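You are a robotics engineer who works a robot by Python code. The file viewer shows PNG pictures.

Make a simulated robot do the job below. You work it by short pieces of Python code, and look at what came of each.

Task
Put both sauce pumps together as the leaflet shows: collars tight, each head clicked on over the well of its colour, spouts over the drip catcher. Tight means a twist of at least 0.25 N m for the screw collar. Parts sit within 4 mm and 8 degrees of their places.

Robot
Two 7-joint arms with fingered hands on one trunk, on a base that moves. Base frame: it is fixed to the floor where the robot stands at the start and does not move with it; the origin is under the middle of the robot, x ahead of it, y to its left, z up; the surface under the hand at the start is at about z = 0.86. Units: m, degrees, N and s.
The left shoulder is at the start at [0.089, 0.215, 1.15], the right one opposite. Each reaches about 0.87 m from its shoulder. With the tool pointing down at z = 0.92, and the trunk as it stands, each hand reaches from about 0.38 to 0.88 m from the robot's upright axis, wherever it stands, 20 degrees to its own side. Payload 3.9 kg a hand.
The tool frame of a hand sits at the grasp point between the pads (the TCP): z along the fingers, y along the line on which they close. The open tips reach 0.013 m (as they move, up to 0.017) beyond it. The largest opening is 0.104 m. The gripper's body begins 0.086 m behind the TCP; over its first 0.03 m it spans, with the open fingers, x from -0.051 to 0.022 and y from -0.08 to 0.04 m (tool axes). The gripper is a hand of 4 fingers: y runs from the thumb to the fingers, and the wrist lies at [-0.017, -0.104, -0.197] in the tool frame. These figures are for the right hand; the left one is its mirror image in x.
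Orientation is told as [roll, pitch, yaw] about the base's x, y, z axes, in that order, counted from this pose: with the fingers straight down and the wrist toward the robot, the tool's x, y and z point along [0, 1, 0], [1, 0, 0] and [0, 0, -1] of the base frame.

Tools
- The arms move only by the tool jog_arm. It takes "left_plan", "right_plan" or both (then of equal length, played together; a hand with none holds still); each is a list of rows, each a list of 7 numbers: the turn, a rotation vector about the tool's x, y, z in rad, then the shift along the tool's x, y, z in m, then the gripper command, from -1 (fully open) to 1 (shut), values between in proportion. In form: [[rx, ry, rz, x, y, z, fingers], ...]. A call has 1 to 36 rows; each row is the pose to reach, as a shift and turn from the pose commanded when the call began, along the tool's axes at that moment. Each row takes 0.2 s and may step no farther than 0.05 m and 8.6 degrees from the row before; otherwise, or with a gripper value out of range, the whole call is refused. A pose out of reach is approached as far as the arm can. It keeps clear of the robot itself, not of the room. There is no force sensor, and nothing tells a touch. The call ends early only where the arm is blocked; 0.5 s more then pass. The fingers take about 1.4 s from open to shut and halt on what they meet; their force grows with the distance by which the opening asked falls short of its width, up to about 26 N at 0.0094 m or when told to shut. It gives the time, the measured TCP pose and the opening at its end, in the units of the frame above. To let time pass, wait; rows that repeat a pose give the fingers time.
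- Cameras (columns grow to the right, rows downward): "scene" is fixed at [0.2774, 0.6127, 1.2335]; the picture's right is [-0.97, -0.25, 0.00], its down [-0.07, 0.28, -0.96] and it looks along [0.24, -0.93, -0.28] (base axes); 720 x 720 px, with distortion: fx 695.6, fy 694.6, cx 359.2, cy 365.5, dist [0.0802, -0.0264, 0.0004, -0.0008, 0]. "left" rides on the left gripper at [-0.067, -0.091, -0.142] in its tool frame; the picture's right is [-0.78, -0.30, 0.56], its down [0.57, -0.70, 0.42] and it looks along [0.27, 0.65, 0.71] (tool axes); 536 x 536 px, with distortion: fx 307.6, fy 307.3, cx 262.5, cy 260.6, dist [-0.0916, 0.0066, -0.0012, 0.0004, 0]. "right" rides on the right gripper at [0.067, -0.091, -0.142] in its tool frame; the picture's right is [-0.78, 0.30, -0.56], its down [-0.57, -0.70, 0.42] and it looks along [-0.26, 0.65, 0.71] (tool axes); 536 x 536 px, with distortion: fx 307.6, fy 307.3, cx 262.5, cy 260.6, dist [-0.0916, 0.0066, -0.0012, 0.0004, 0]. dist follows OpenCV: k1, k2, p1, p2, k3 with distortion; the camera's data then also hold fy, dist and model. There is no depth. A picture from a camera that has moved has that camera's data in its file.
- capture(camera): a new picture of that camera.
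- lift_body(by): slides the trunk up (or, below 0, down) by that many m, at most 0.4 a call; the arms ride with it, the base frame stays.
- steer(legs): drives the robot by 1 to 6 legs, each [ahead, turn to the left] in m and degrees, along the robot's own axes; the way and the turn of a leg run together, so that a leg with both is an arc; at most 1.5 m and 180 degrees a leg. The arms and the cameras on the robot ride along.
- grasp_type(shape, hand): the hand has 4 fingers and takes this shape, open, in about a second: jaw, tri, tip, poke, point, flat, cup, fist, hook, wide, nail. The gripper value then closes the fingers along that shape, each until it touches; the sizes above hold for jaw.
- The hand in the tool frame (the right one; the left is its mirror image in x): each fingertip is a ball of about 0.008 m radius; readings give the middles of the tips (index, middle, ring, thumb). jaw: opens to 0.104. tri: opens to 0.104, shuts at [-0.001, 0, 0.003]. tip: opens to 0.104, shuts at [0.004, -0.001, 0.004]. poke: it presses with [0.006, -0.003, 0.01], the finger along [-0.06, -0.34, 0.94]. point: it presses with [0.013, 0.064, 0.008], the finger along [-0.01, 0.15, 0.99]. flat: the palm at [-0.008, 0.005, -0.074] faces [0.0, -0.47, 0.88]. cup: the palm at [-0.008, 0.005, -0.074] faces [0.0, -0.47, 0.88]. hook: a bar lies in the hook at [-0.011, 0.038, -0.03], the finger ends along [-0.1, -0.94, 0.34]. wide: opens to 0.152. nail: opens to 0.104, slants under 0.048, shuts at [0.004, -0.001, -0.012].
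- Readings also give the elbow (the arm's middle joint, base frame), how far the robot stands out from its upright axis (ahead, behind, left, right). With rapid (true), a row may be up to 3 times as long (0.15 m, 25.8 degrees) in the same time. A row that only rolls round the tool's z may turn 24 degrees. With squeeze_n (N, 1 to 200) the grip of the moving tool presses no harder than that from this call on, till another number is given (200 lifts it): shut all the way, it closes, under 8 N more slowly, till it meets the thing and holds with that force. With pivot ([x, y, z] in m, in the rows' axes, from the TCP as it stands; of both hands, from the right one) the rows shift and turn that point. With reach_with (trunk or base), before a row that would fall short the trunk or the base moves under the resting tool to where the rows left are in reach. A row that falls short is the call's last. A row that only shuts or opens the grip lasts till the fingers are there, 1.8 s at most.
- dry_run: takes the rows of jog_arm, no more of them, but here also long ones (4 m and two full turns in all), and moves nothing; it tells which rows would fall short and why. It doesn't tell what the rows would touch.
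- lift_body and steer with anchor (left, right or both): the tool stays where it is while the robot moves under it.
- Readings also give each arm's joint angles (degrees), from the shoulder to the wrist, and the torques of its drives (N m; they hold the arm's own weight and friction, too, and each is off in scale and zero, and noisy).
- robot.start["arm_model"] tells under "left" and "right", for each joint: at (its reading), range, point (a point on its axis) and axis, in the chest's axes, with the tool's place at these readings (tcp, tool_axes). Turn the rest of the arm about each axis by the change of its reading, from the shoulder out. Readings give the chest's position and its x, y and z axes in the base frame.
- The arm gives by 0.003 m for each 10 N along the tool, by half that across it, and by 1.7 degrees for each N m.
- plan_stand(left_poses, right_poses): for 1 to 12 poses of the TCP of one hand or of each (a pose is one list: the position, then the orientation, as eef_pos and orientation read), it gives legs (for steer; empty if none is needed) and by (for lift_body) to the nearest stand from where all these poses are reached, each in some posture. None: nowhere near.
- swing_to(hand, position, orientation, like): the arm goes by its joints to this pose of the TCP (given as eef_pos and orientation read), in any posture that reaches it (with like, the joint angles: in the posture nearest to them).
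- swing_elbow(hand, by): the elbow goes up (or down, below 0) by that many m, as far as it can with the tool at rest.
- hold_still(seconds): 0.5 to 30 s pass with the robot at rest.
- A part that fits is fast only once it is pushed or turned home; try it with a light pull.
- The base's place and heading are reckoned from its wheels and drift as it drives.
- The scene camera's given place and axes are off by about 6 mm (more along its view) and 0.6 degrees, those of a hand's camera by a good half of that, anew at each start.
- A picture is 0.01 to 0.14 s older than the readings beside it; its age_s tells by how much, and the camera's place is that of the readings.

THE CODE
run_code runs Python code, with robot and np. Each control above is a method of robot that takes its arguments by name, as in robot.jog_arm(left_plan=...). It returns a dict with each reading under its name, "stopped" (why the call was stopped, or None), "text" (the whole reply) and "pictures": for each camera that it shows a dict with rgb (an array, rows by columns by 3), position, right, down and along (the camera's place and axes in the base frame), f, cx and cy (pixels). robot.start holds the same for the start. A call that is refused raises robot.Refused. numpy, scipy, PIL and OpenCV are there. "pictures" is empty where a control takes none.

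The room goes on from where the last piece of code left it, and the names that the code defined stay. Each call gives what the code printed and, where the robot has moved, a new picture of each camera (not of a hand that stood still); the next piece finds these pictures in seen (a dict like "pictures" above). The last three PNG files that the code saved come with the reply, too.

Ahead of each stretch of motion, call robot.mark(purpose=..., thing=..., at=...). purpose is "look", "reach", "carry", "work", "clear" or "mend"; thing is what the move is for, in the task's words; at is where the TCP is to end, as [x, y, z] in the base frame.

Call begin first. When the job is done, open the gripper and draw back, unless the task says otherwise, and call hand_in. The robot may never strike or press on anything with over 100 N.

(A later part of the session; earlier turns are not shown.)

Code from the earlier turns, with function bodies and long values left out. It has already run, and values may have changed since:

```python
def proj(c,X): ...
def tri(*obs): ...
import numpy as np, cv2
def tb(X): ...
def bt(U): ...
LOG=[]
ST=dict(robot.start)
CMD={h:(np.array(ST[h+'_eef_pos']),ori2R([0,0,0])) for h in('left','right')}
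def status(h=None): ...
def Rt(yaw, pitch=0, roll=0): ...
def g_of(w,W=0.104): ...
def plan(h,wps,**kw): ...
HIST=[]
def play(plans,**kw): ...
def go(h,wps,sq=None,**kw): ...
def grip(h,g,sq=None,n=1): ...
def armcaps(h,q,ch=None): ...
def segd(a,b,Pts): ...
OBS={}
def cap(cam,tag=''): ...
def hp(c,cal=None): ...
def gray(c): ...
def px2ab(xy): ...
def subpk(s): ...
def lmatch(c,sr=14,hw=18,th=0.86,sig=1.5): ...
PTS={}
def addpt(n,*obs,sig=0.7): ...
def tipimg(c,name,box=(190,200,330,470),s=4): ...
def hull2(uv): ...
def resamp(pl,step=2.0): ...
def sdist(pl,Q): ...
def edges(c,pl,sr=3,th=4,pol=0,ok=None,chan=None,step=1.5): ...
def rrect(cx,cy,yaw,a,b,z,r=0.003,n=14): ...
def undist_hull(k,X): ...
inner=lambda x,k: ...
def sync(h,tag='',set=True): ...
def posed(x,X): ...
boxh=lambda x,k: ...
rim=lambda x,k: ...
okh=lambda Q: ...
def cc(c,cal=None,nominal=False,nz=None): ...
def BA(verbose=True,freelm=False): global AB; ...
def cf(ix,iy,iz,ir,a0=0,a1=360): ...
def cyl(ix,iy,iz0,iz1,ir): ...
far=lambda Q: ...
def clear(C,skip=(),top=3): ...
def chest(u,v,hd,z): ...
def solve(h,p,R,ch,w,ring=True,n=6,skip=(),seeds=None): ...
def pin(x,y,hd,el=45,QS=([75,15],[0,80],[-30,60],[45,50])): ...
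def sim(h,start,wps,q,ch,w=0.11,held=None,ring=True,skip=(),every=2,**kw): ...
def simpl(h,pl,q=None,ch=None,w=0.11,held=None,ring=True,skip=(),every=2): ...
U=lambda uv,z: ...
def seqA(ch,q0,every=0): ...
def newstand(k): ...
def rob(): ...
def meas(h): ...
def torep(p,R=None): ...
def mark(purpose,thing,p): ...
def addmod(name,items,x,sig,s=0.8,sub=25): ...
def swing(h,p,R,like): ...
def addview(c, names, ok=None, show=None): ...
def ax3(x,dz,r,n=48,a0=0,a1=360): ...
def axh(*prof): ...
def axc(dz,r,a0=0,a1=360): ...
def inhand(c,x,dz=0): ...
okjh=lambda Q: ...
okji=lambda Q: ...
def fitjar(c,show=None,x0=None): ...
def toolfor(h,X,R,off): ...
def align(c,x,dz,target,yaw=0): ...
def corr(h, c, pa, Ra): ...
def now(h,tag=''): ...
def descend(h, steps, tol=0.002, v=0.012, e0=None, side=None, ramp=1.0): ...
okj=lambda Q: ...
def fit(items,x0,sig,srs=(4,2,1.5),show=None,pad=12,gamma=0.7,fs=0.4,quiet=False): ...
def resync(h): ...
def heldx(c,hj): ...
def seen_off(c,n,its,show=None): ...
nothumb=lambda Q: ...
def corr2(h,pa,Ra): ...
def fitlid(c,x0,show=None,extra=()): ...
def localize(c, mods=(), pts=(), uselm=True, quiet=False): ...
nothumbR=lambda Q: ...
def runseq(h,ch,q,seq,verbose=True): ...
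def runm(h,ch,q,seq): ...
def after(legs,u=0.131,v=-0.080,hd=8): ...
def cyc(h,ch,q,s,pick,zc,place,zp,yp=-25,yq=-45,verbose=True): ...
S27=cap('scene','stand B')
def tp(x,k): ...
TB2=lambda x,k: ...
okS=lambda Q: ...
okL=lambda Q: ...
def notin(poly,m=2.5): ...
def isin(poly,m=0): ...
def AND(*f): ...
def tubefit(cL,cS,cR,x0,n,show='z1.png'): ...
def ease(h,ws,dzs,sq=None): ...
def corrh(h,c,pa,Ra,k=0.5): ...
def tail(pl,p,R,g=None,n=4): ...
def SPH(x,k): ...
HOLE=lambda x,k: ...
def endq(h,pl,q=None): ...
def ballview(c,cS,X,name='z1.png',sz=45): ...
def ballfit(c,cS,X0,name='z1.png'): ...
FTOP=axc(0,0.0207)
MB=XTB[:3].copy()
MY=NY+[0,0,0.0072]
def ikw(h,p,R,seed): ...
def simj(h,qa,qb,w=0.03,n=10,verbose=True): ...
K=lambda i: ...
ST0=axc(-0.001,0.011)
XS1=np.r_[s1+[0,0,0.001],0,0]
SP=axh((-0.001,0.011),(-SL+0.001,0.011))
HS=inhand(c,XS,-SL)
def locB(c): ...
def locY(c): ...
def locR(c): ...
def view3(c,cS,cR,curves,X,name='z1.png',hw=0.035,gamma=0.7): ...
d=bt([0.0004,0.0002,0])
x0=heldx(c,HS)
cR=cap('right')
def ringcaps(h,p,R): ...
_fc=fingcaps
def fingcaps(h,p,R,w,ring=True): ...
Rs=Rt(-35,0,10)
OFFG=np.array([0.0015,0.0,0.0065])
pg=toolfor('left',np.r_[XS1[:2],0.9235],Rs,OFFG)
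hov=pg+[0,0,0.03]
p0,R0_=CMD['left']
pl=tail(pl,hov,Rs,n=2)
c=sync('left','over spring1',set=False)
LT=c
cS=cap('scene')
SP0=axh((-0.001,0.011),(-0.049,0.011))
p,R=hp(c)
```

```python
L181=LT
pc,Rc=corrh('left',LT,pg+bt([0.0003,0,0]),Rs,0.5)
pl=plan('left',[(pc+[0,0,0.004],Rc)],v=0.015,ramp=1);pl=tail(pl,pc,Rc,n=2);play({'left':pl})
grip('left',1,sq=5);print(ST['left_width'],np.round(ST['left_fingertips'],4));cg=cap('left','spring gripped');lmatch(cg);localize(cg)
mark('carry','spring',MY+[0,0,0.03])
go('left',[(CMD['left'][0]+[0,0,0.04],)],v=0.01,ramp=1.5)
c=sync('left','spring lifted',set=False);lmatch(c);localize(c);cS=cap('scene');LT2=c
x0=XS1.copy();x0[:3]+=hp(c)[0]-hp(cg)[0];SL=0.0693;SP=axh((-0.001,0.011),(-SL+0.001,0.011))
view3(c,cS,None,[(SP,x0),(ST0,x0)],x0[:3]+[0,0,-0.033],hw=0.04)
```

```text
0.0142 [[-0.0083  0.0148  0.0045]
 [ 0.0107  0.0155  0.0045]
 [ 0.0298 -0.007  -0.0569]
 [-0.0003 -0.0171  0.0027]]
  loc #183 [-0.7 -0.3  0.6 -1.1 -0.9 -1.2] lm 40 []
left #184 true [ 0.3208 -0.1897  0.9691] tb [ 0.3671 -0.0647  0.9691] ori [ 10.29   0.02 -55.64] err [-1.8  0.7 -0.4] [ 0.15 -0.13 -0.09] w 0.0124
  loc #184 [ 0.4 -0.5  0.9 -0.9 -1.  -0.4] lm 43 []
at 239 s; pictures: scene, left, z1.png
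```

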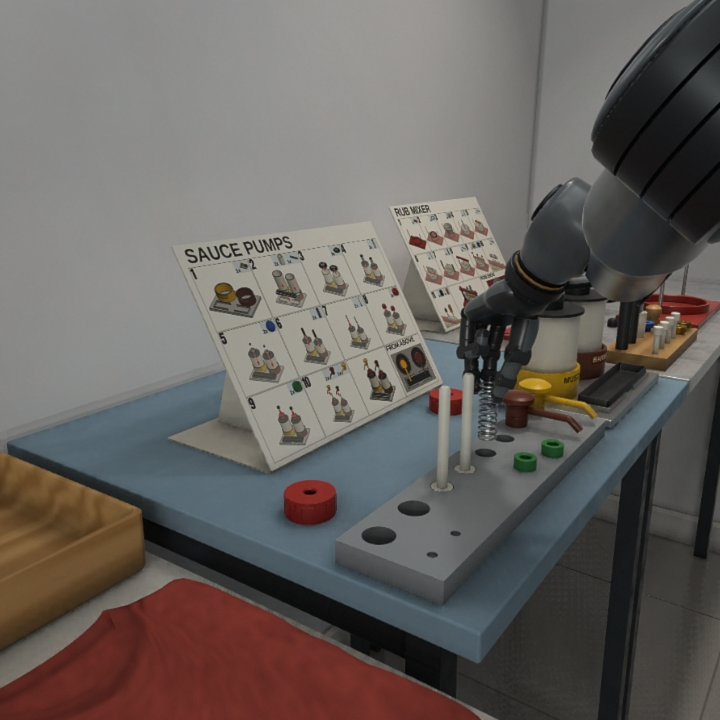

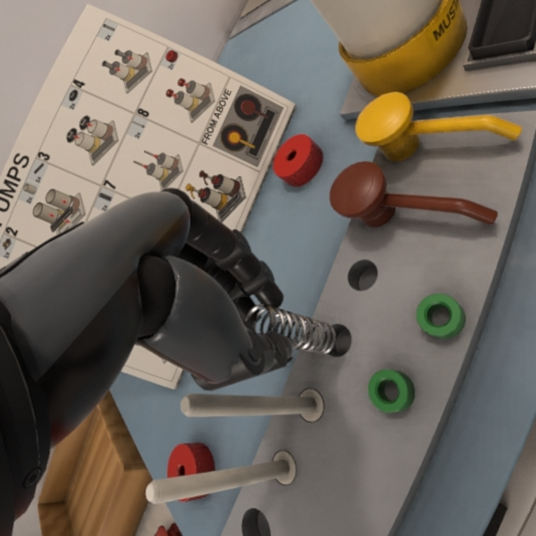

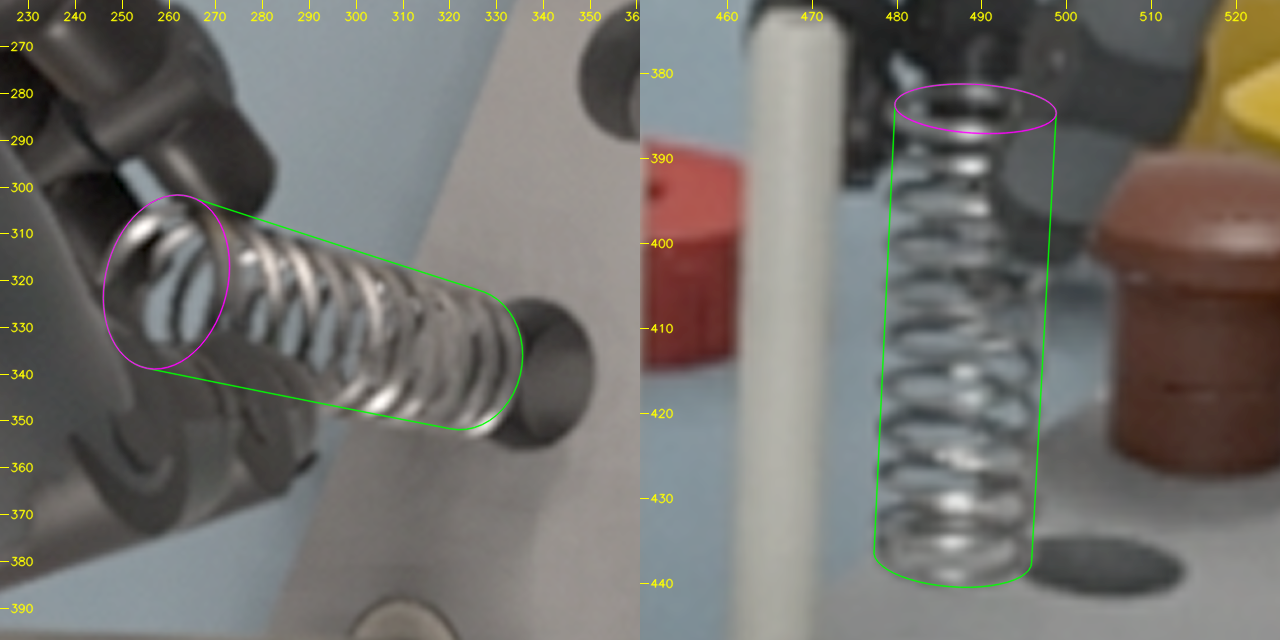

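```python
k=cc(c);kS=cc(cS)
tp_=ax3(x0,-0.001,0)[0];bo_=ax3(x0,-SL+0.001,0)[0]
A,e1=tri((k,proj(k,tp_)+[-0.5,0.8]),(kS,proj(kS,tp_)+[-0.3,0]));B,e2=tri((k,proj(k,bo_)+[0.0,1.0]),(kS,proj(kS,bo_)+[0.3,0]))
a=(A-B)/np.linalg.norm(A-B);XS=np.r_[A+a*0.001,-a[1],a[0]];HS=inhand(c,XS,-SL)
OBS.pop('spr1')
pa,Ra=align(LT2,XS,-SL,MY+[0,0,0.005],yaw=-5);p0,R0_=CMD['left']
pl=plan('left',[(p0+bt([0.003,-0.015,0.08]),),(bt([0.395,-0.22,1.125]),Ra),(pa+bt([0,0.025,0.02]),Ra),(pa+[0,0,0.01],Ra)],v=0.04,blend=0.05,ramp=2.5)
pl=tail(pl,pa,Ra,n=3)
q,s=simpl('left',pl,w=0.015,ring=False,every=3,held=(0.02,0.056,0.011))
def blocked(h,q,X,cam=None):
    o=cc(S27)['position'] if cam is None else cam;P=np.linspace(o,X,200)
    return sorted((round(float(segd(a,b,P).min()-r),3),n) for n,a,b,r in armcaps(h,q)[:5])[:2]
print(blocked('left',q,MY))
```

```text
in hand: top [ 3.3 -0.6 -1.9] tilt deg (tool x,y) [-10.57  -0.59] ref [-9.4 -1.3 66.2]
   [ 0.369 -0.066  0.977] [  4.  62. -47. 122.   6. -55.  51.] 0.0 [0.11 0.28 1.25] [(0.031, 'thumbtip', 'pist2'), (0.032, 'ring', 'pist2')]
   [ 0.375 -0.1    1.055] [ 12.  63. -45. 130.  15. -67.  49.] 0.0 [0.15 0.27 1.26] [(0.066, 'held', 'heads'), (0.071, 'held', 'pist2')]
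   [ 0.39  -0.19   1.108] [ 29.  50. -49. 125.  21. -79.  46.] 0.0 [0.2  0.19 1.24] [(0.101, 'held', 'heads'), (0.109, 'held', 'lidY')]
   [ 0.402 -0.294  1.128] [ 44.  35. -55. 110.  22. -83.  47.] 0.0 [0.24 0.09 1.24] [(0.04, 'held', 'tubeY'), (0.044, 'held', 'lidY')]
   [ 0.406 -0.355  1.12 ] [ 50.  25. -58.  98.  21. -82.  49.] 0.0001 [0.25 0.04 1.25] [(0.021, 'held', 'tubeY'), (0.024, 'held', 'lidY')]
   [ 0.406 -0.355  1.11 ] [ 50.  25. -59.  97.  20. -80.  49.] 0.0 [0.25 0.04 1.25] [(0.013, 'held', 'tubeY'), (0.015, 'held', 'lidY')]
worst (0.013, 'held', 'tubeY', 15) emax 0.0001 q [ 50.  25. -59.  97.  20. -80.  49.]
[(0.054, 'elbow'), (0.069, 'fore')]
at 239 s; pictures: none, as the robot has not moved
```

```python
mark('carry','spring',pa);play({'left':pl})
c=sync('left','spring over tube Y',set=False);cS=cap('scene');status('left');lmatch(c)
locY(c);x0=heldx(c,HS);print('tip-mouth',np.round(tb(ax3(x0,-SL,0)[0]-MY)*1e3,1))
view3(c,cS,None,[(SP,x0),(FTOP,np.r_[MY,0,0])],MY+[0,0,0.012]);LT3=c
```

```text
left #186 true [ 0.254  -0.4752  1.1102] tb [ 0.405  -0.3554  1.1102] ori [ 10.63  -0.46 -60.85] err [-0.8 -0.1  0.2] [ 0.11  0.06 -0.19] w 0.0105
left p [ 0.2545 -0.4754  1.1096] tb [ 0.4054 -0.3554  1.1096] ori [10.8, -0.6, -60.4] w 0.0105 err mm [-0.3 -0.3 -0.5] deg [ 0.1  -0.16  0.11]
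   q [49.3, 24.6, -58.6, 96.9, 19.8, -80.6, 48.5] elb [0.251 0.041 1.242] tq [16.63, 1.42, 10.73, 5.41, -1.65, 0.5, 0.21]
   t 242.8 stopped None chest [-0.1761, -0.0559, 1.4027] [-0.1751, -0.056, -41.4]
  loc #186 [ 0.4 -1.  -0.4  0.8 -2.8  2.9] lm 41 [('ly', 185, 0.12), ('lb', 113, 0.08)]
tip-mouth [ 0.1 -0.9  4.9]
at 243 s; pictures: scene, left, z1.png
```

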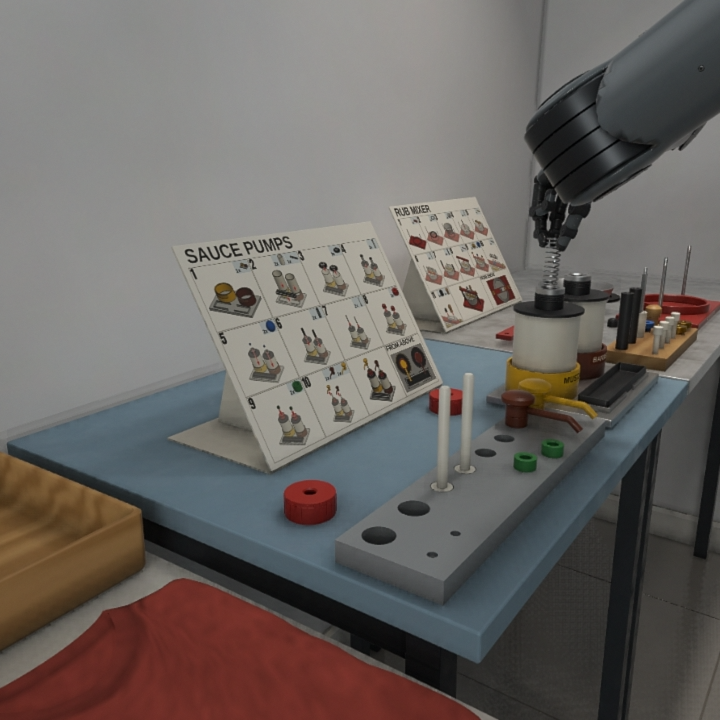

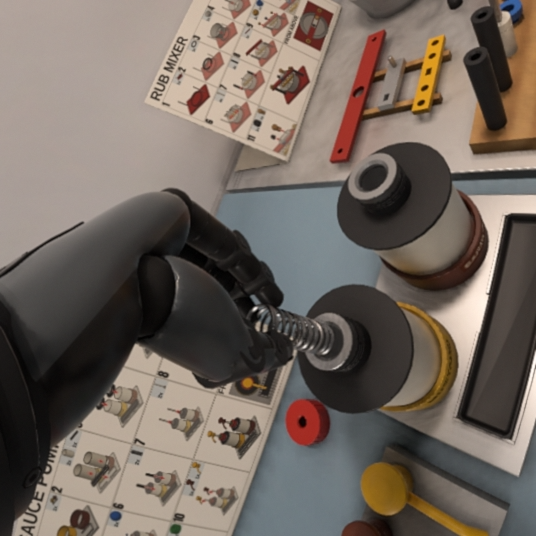

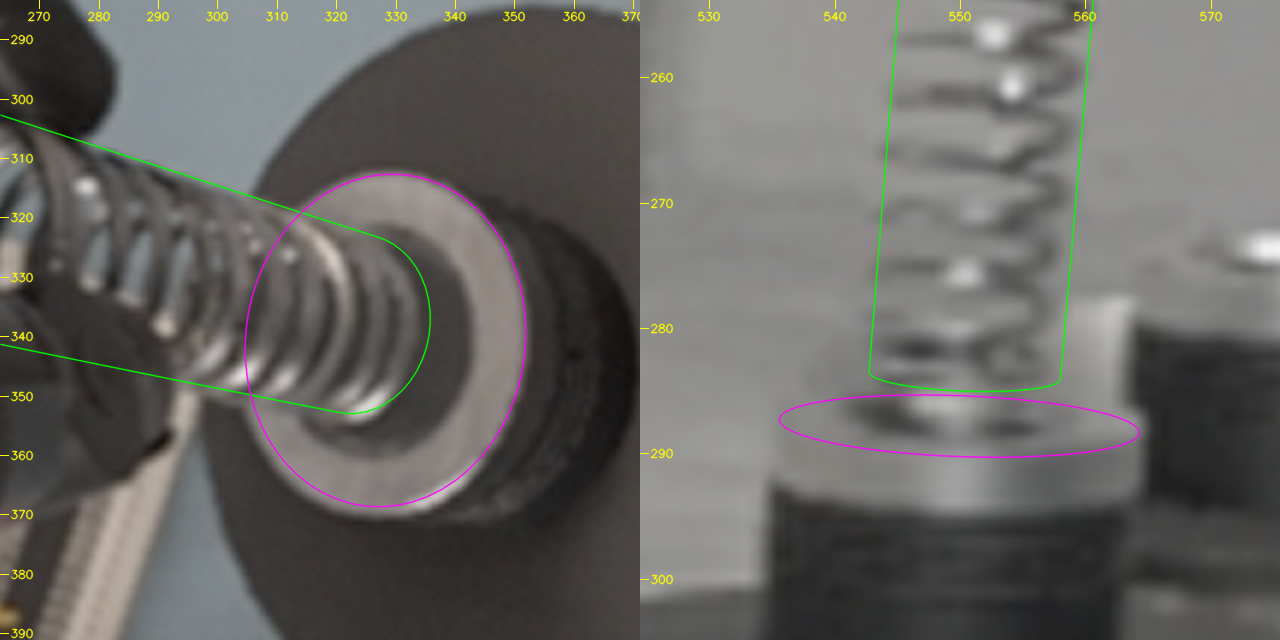

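```python
d=bt([0,0.0005,0]);p,R=CMD['left']
pl=[(p+d+[0,0,-z],R,1) for z in (0.002,0.005,0.008,0.012,0.018,0.027,0.036,0.044,0.049,0.051)]
play({'left':pl})
c=sync('left','spring in tube Y',set=False);cS=cap('scene');lmatch(c);locY(c);x0=heldx(c,HS)
view3(c,cS,None,[(ST0,x0),(FTOP,np.r_[MY,0,0])],MY+[0,0,0.015],hw=0.04);print(ST['left_joint torques'])
```

```text
left #188 true [ 0.2557 -0.4759  1.0606] tb [ 0.4068 -0.3555  1.0606] ori [ 10.62  -0.5  -60.63] err [ 0.7 -1.3  1.5] [0.08 0.05 0.04] w 0.0108
  loc #188 [-0.7  0.7 -0.6  1.9 -2.3 -0.3] lm 28 [('ly', 173, 0.12), ('lb', 128, 0.1)]
[16.66, 0.3, 9.7, 5.73, -1.74, 0.47, 0.23]
at 245 s; pictures: scene, left, z1.png
```

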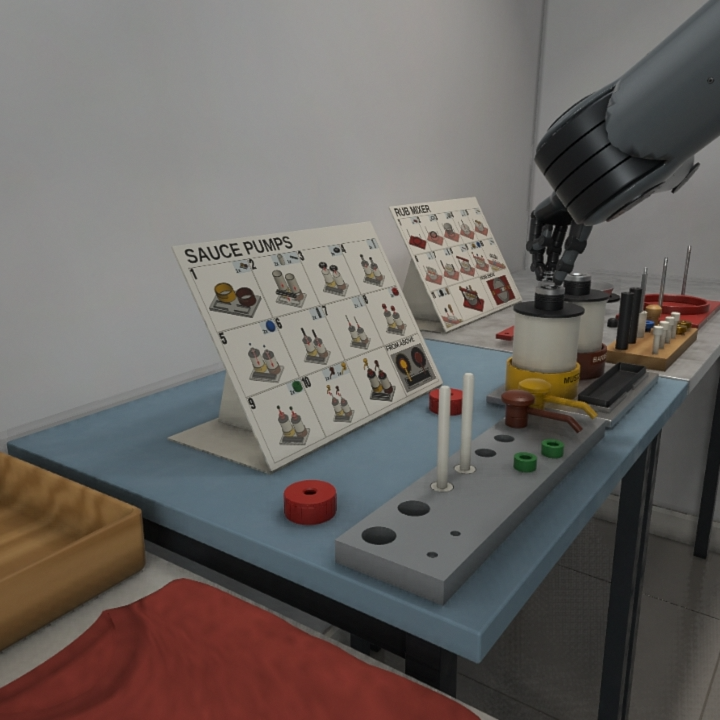

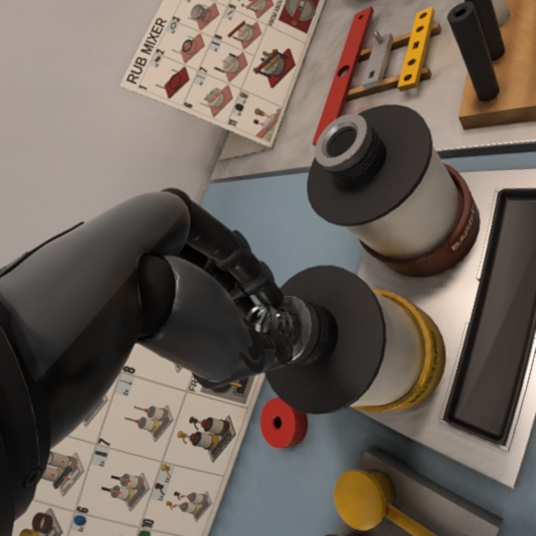

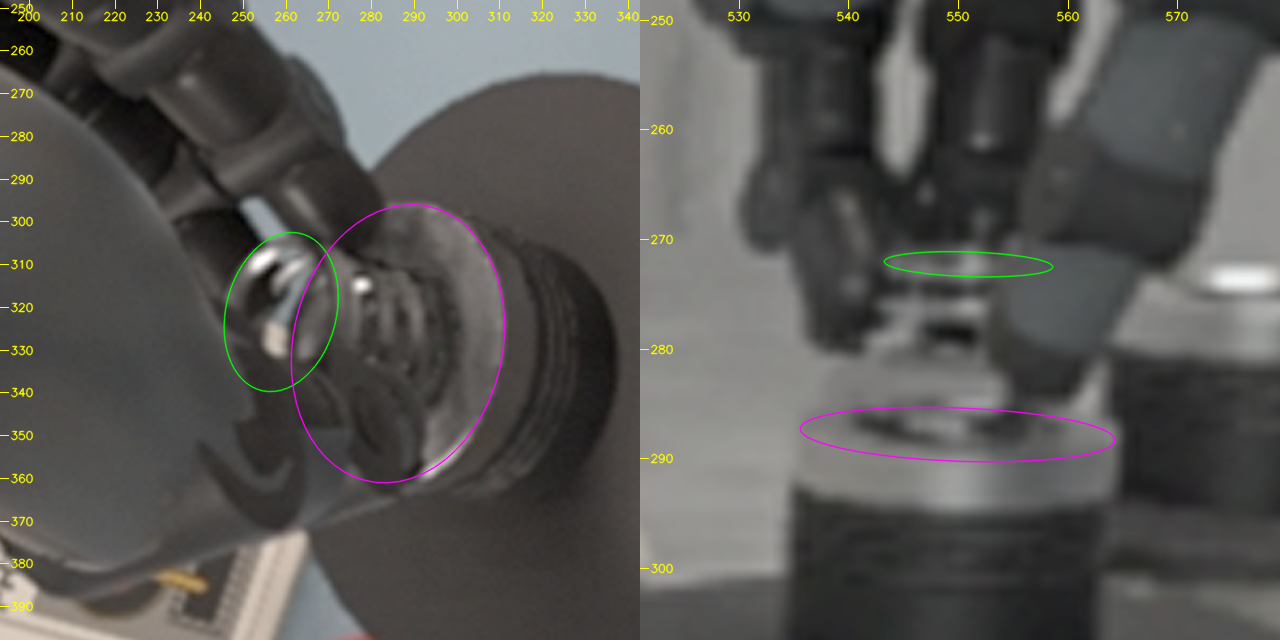

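```python
p,R=CMD['left'];play({'left':[(p,R,g_of(0.018)),(p,R,g_of(0.026))]})
c=sync('left','spring released',set=False)
ROD=lambda x,k:undist_hull(k,np.vstack([ax3(x,0,x[5]-0.001),ax3(x,-0.002,x[5]),ax3(x,-0.112,x[5])]));DISC=lambda x,k:proj(k,ax3(x,-x[6],x[7],60))
XP={}
for n,t in (('p1','p1top'),('p2','p2top')):
    its=[]
    for i in (103,137,167,181):
        k=cc(LOG[i]);x0=np.r_[PTS[t]['X'],0,0,0.005,0.1152,0.0115]
        its+=[(LOG[i],ROD,dict(pol=-1,th=3,ok=notin(DISC(x0,k),2))),(LOG[i],DISC,dict(pol=1,th=3,ok=notin(ROD(x0,k),2)))]
    its.append((LOG[136],ROD,dict(pol=-1,th=3,ok=lambda Q:(Q[:,1]>415)&(Q[:,1]<455))))
    XP[n]=x=fit(its,x0,[.002,.002,.002,.02,.02,.0005,.002,.001],srs=(2,1.5),show='z1.png');print(n,tb(x[:3]),np.degrees(x[3:5]))
```

```text
left #190 true [ 0.2555 -0.4762  1.0607] tb [ 0.4067 -0.3558  1.0607] ori [ 10.63  -0.51 -60.63] err [ 0.6 -1.5  1.7] [0.07 0.03 0.03] w 0.0268
fit [ 0.363  -0.0866  0.9981  0.0011 -0.0013  0.0061  0.1146  0.0117] sd [0.1 0.  0.1 0.5 0.7 0.  0.1 0. ] [(103, 63, 0.21, -0.15), (103, 39, 0.07, 0.02), (137, 27, 0.15, 0.07), (137, 42, 0.09, 0.01), (167, 152, 0.16, 0.14), (167, 39, 0.12, 0.09), (181, 181, 0.16, 0.13), (181, 47, 0.07, -0.04), (136, 54, 0.64, -0.64)]
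p1 [0.3703 0.0467 0.9981] [ 0.0634 -0.0752]
fit [ 0.3433 -0.1379  0.9981  0.0006 -0.0018  0.006   0.1145  0.0117] sd [0.  0.  0.1 0.5 0.7 0.  0.1 0. ] [(103, 81, 0.45, -0.45), (103, 37, 0.08, 0.06), (137, 69, 0.26, 0.07), (137, 42, 0.07, -0.04), (167, 148, 0.18, 0.13), (167, 43, 0.11, 0.06), (181, 114, 0.19, 0.15), (181, 48, 0.08, -0.06), (136, 53, 0.77, -0.77)]
p2 [ 0.3699 -0.0083  0.9981] [ 0.0339 -0.1016]
at 247 s; pictures: scene, left, z1.png
```

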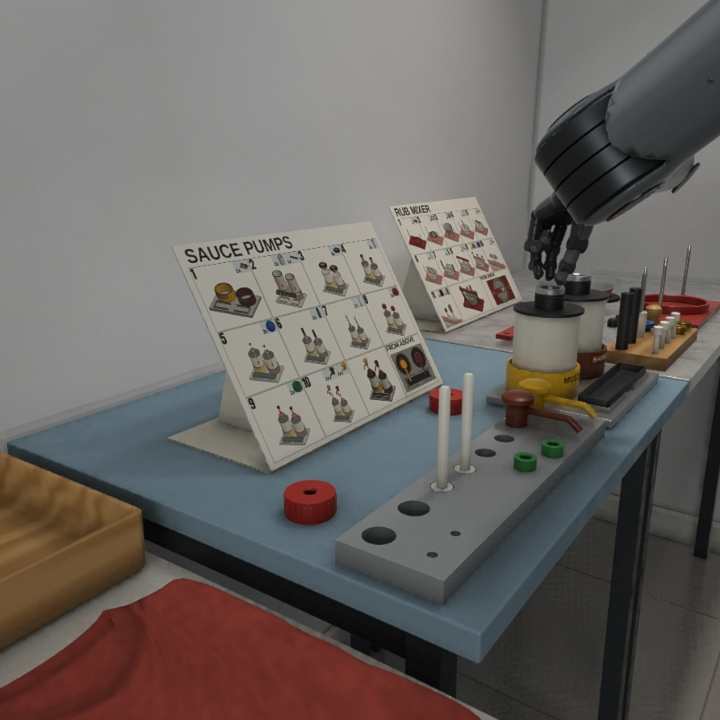

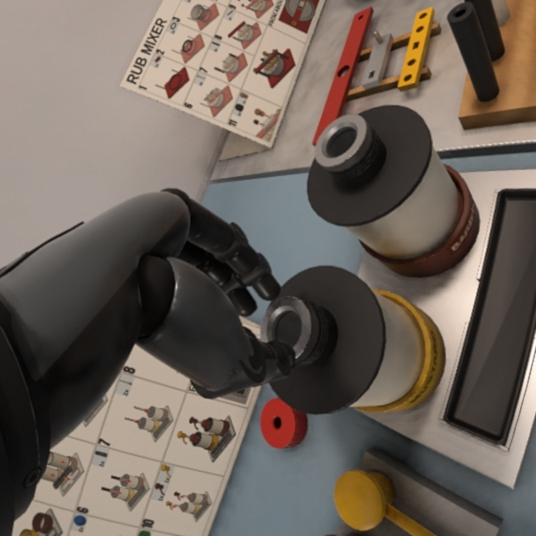

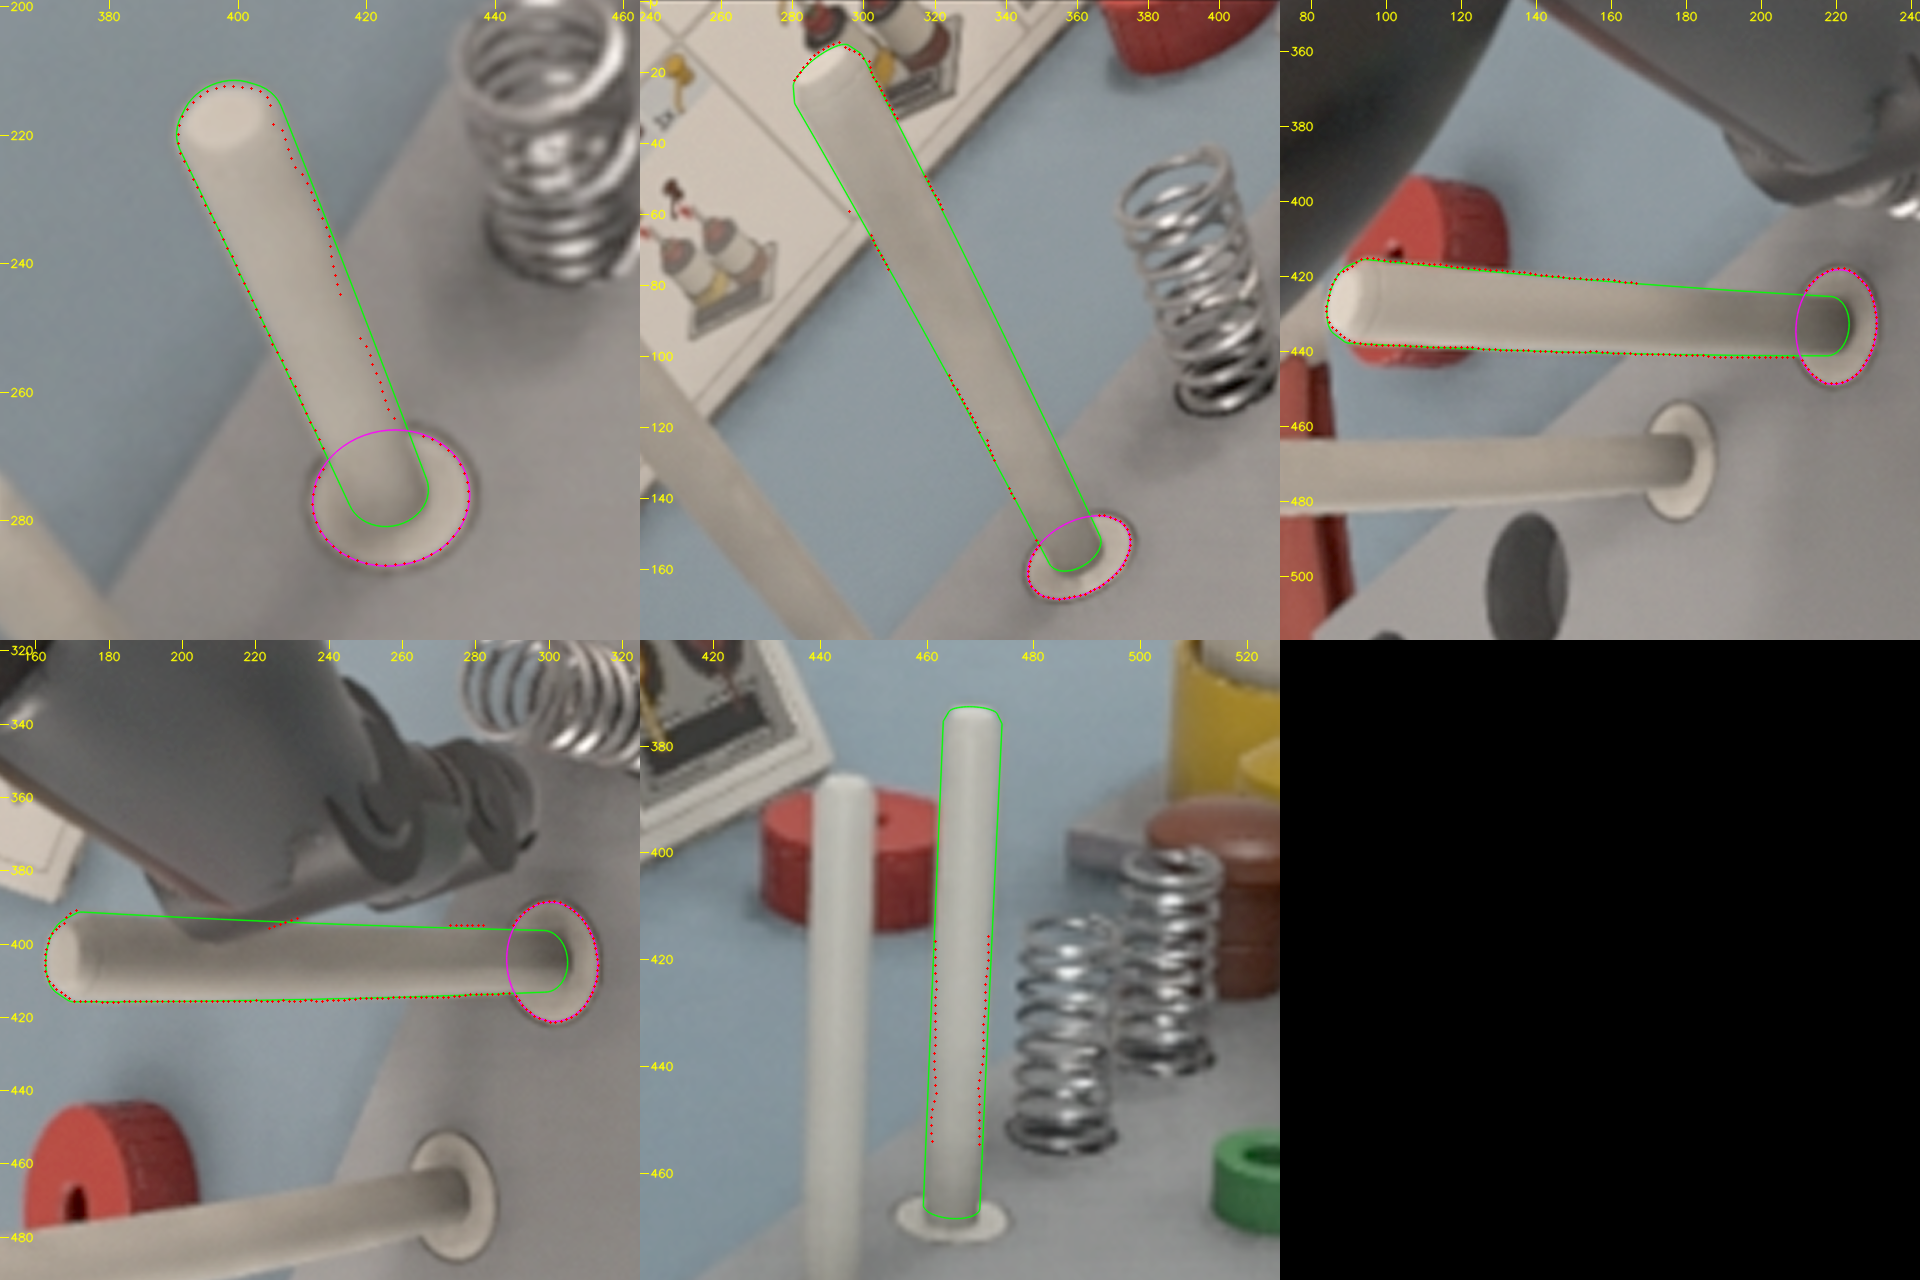

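```python
Rp=Rt(-28);OFFP=np.array([0.0015,0.0,0.0065])
pg=toolfor('left',np.r_[XP['p2'][:2],0.987],Rp,OFFP);hov=pg+[0,0,0.03]
q0=np.array(ST['left_joint angles']);p0,R0_=CMD['left']
qa,_=ikw('left',p0+[0,0,0.035],R0_,q0)
for seed in ([-5,0,5,130,8,-90,-15],[0,-8,8,130,0,-95,-20]):
    qb,e=ikw('left',hov+[0,0,0.035],Rp,seed);print(np.round(qb),e)
simj('left',qa,qb,w=0.026)
q,s=sim('left',(pg,Rp),[(pg+[0,0,0.13],),(bt([0.395,-0.2,1.19]),Rt(-35)),(np.r_[MB[:2],1.18],Rt(-45)),(np.r_[MB[:2],1.10],)],ikw('left',pg,Rp,qb)[0],rob(),w=0.01,ring=False,every=3,skip=('pist2',))
```

```text
[-10.  -3.   4. 131.   7. -85. -14.] 1.873252529458921e-05
[ -7. -12.   8. 130.   3. -87. -22.] 5.340323107947994e-05
   [ 0.406 -0.355  1.094] [ 11.  -1. -61.] [(0.041, 'fing', 'tubeY')]
   [ 0.385 -0.363  1.108] [  7.  -1. -65.] [(0.057, 'fing', 'tubeY')]
   [ 0.375 -0.362  1.122] [  3.  -2. -67.] [(0.073, 'fing', 'tubeY')]
   [ 0.374 -0.351  1.135] [  1.  -4. -68.] [(0.086, 'fing', 'tubeY')]
   [ 0.379 -0.33   1.144] [ -2.  -6. -68.] [(0.095, 'fing', 'tubeY')]
   [ 0.389 -0.298  1.146] [ -3.  -7. -66.] [(0.099, 'fing', 'tubeY')]
   [ 0.399 -0.256  1.141] [ -4.  -8. -64.] [(0.106, 'fing', 'tubeY')]
   [ 0.405 -0.204  1.128] [ -4.  -7. -61.] [(0.128, 'fing', 'tubeY')]
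   [ 0.405 -0.145  1.108] [ -4.  -6. -57.] [(0.141, 'thumbtip', 'pist2')]
   [ 0.394 -0.079  1.084] [ -2.  -4. -53.] [(0.08, 'thumbtip', 'pist2')]
   [ 0.369 -0.01   1.059] [  0.   0. -49.] [(0.043, 'fing', 'pist2')]
(0.041, 'fing', 'tubeY')
   [ 0.369 -0.01   1.003] [-11. -13.   8. 124.   4. -77. -24.] 0.0002 [-0.05  0.02  1.12] [(0.033, 'thumbtip', 'pist1'), (0.037, 'fing', 'pist1')]
   [ 0.37  -0.015  1.107] [ -2. -10.   8. 134.   2. -96. -19.] 0.0 [-0.01  0.01  1.12] [(0.1, 'thumbtip', 'pist1'), (0.102, 'fing', 'pist1')]
   [ 0.382 -0.107  1.158] [   9.  -11.   -2.  130.   -6. -102.  -11.] 0.0 [ 0.04 -0.02  1.13] [(0.194, 'thumbtip', 'pist1'), (0.2, 'fing', 'pist1')]
   [ 0.396 -0.218  1.188] [  21.  -15.  -10.  116.  -11. -101.   -3.] 0.0 [ 0.08 -0.06  1.15] [(0.166, 'fing', 'tubeY'), (0.17, 'fing', 'lidY')]
   [ 0.402 -0.334  1.185] [ 32. -18. -14.  98. -12. -94.   5.] 0.0 [ 0.1  -0.1   1.18] [(0.134, 'fing', 'tubeY'), (0.134, 'thumbtip', 'tubeY')]
   [ 0.409 -0.451  1.181] [ 48. -20. -15.  73.  -7. -83.  13.] 0.0001 [ 0.13 -0.13  1.23] [(0.13, 'fing', 'tubeB'), (0.131, 'fing', 'tubeB')]
   [ 0.411 -0.488  1.11 ] [ 49. -20. -18.  58.  -5. -70.  17.] 0.0 [ 0.14 -0.14  1.24] [(0.058, 'thumbtip', 'tubeB'), (0.059, 'fing', 'tubeB')]
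   [ 0.411 -0.488  1.1  ] [ 49. -20. -18.  57.  -6. -68.  17.] 0.0002 [ 0.13 -0.14  1.23] [(0.049, 'fing', 'tubeB'), (0.049, 'fing', 'tubeB')]
worst (0.033, 'thumbtip', 'pist1', 0) emax 0.0002 q [ 49. -20. -18.  57.  -6. -68.  17.]
at 247 s; pictures: none, as the robot has not moved
```

```python
qb,e=ikw('left',hov+[0,0,0.035],Rp,[-8,-6,6,130,5,-88,-18])
mark('reach','white piston',hov)
go('left',[(p0+[0,0,0.035],)],v=0.025,ramp=1)
r=swing('left',hov+[0,0,0.035],Rp,qb);HIST.append({k:v for k,v in r.items() if k!='pictures'})
if not r['stopped']:
    pl=plan('left',[(hov+[0,0,0.005],Rp,g_of(0.022))],v=0.02,ramp=1);pl=tail(pl,hov,Rp,n=2);play({'left':pl})
    c=sync('left','over piston2',set=False);lmatch(c);localize(c);status('left');LT=c;cS=cap('scene')
    view3(c,cS,None,[(ROD,XP['p2']),(DISC,XP['p2'])],XP['p2'][:3]+[0,0,-0.02],hw=0.06);p,R=hp(c);print(np.round(tb(p-hov)*1e3,1))
```

```text
stopped None
left #191 true [ 0.3421 -0.1376  1.0238] tb [ 0.3686 -0.0084  1.0238] ori [ -0.12   0.02 -48.58] err [-0.2  1.3  0.3] [-0.06  0.1   0.02] w 0.023
  loc #191 [ 0.3 -0.8  0.2 -0.1 -0.5 -0.9] lm 60 []
left p [ 0.3422 -0.1398  1.0227] tb [ 0.3695 -0.0104  1.0227] ori [-0.2, 0.0, -48.3] w 0.023 err mm [ 0.  -0.9 -0.8] deg [-0.11  0.14  0.15]
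   q [-16.3, 13.3, -2.8, 128.2, 14.0, -74.1, -0.5] elb [-0.032  0.149  1.126] tq [6.37, 2.11, 2.74, 8.45, -0.8, 0.82, 0.17]
   t 251.5 stopped None chest [-0.1742, -0.0551, 1.4026] [-0.1751, -0.056, -41.4]
[0.  0.5 0.6]
at 252 s; pictures: scene, left, z1.png
```

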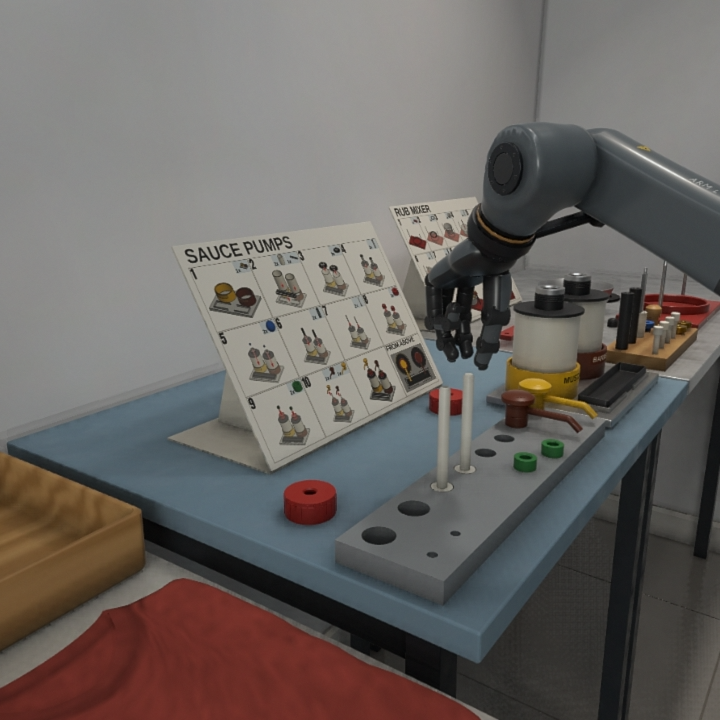

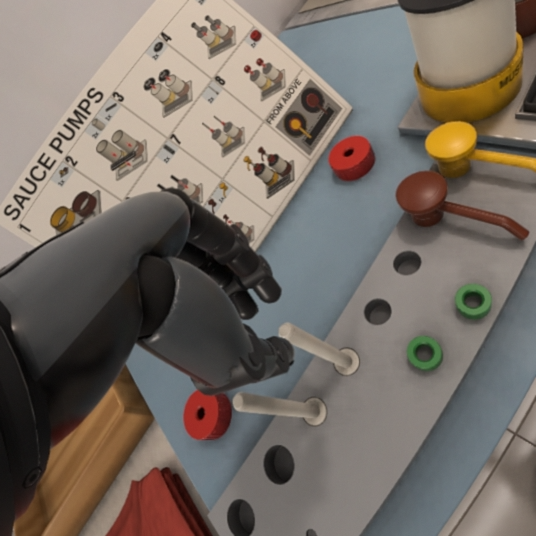

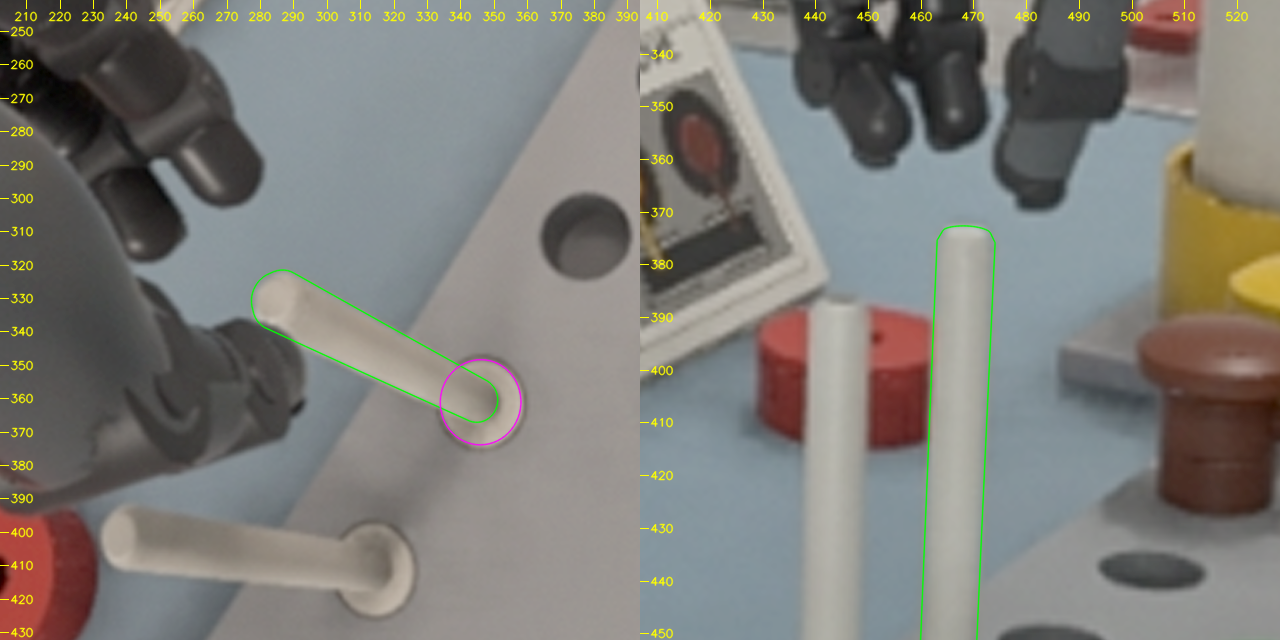

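```python
L191=LT
pc,Rc=corrh('left',LT,pg,Rp,0.5)
pl=plan('left',[(pc+[0,0,0.004],Rc)],v=0.015,ramp=1);pl=tail(pl,pc,Rc,n=2);play({'left':pl})
grip('left',1,sq=4);print(ST['left_width'],np.round(ST['left_fingertips'],4));cg=cap('left','piston gripped');lmatch(cg);localize(cg)
mark('carry','white piston',MB+[0,0,0.07])
go('left',[(CMD['left'][0]+[0,0,0.012],)],v=0.004,ramp=1)
c=sync('left','piston lifted',set=False);lmatch(c);localize(c);cS=cap('scene');LT2=c;print(np.round(ST['left_fingertips'],4))
x0=XP['p2'].copy();x0[:3]+=hp(c)[0]-hp(cg)[0]
view3(c,cS,None,[(ROD,x0),(DISC,x0)],x0[:3]+[0,0,-0.055],hw=0.065)
```

```text
0.0036 [[-0.008   0.0105  0.0042]
 [ 0.0107  0.009   0.0034]
 [ 0.0296 -0.007  -0.0557]
 [ 0.0001 -0.0122  0.0022]]
  loc #193 [-0.3 -0.3  1.1 -1.1 -1.3 -0.8] lm 58 []
left #194 true [ 0.3411 -0.1399  1.007 ] tb [ 0.3685 -0.0109  1.007 ] ori [ -0.13  -0.01 -48.64] err [-1.1 -0.8  1.8] [-0.13  0.13 -0.05] w 0.0028
  loc #194 [ 0.6  0.5  0.4 -0.  -0.9  1.1] lm 62 []
[[-0.008   0.0105  0.0042]
 [ 0.0108  0.008   0.0032]
 [ 0.03   -0.0059 -0.0614]
 [ 0.0004 -0.0113  0.003 ]]
at 255 s; pictures: scene, left, z1.png
```

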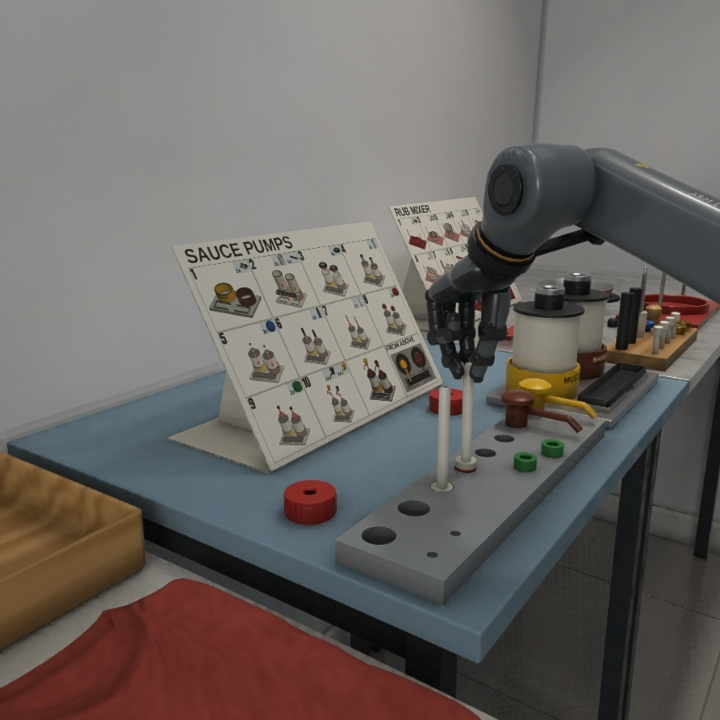

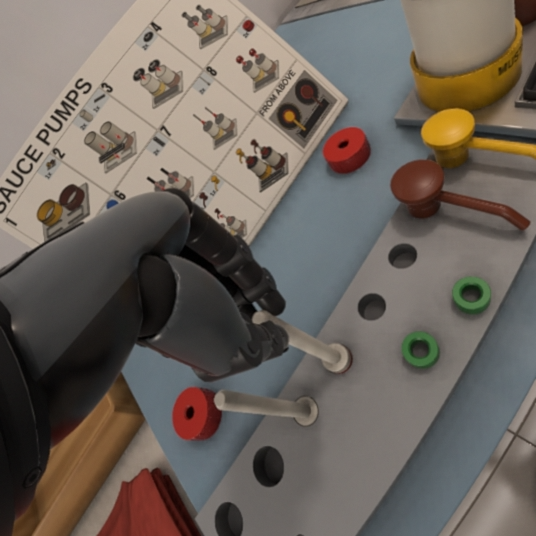

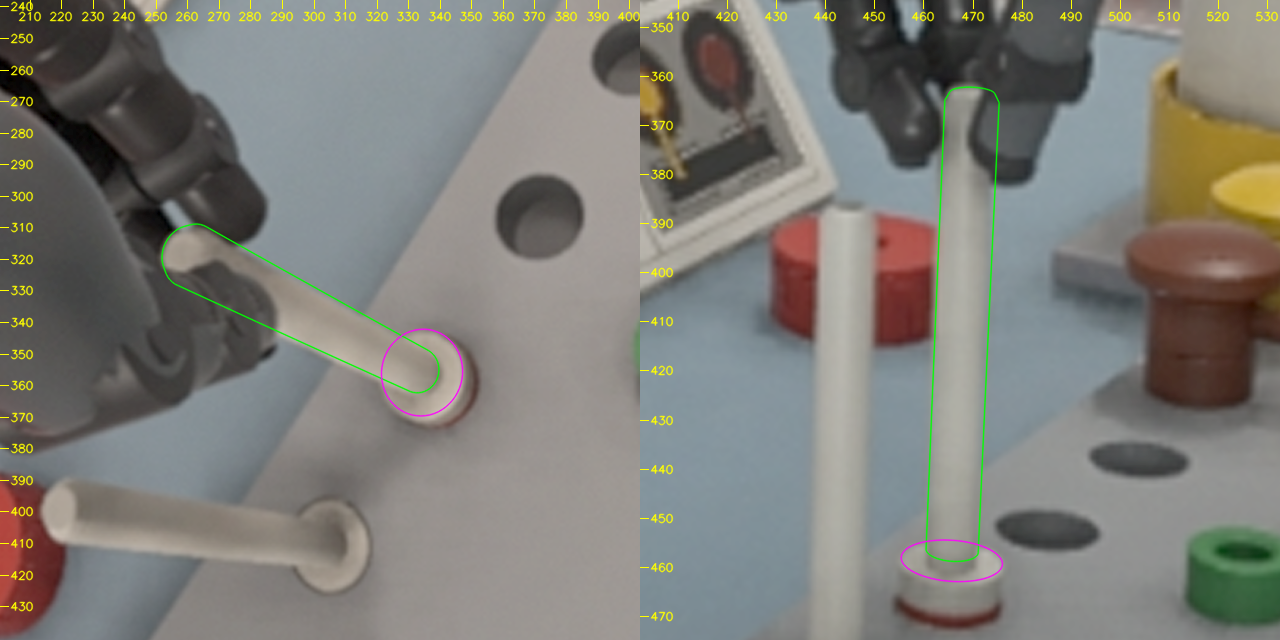

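```python
go('left',[(CMD['left'][0]+[0,0,0.028],)],v=0.008,ramp=1.5)
c=sync('left','piston lifted',set=False);lmatch(c);localize(c);cS=cap('scene');LT2=c;print(np.round(ST['left_fingertips'],4))
x0=XP['p2'].copy();x0[:3]+=hp(c)[0]-hp(cg)[0]
PL=0.1345
PBASE=lambda x,k:undist_hull(k,np.vstack([ax3(x,-0.115,0.0115),ax3(x,-PL+0.001,0.0115),ax3(x,-PL,0.0105)]))
view3(c,cS,None,[(ROD,x0),(PBASE,x0)],x0[:3]+[0,0,-0.07],hw=0.065)
view3(c,cS,None,[(ROD,x0),(PBASE,x0)],x0[:3]+[0,0,-0.125],hw=0.022,name='z2.png')
```

```text
left #196 true [ 0.3408 -0.1387  1.0327] tb [ 0.3678 -0.0099  1.0327] ori [ -0.14   0.07 -48.6 ] err [-1.3  0.5 -0.5] [-0.07  0.19 -0.01] w 0.0028
  loc #196 [ 0.4 -0.7  1.6 -1.1 -1.9 -0.6] lm 60 []
[[-0.008   0.0105  0.0042]
 [ 0.0108  0.008   0.0032]
 [ 0.03   -0.0059 -0.0614]
 [ 0.0004 -0.0113  0.003 ]]
at 257 s; pictures: scene, left, z1.png, z2.png
```

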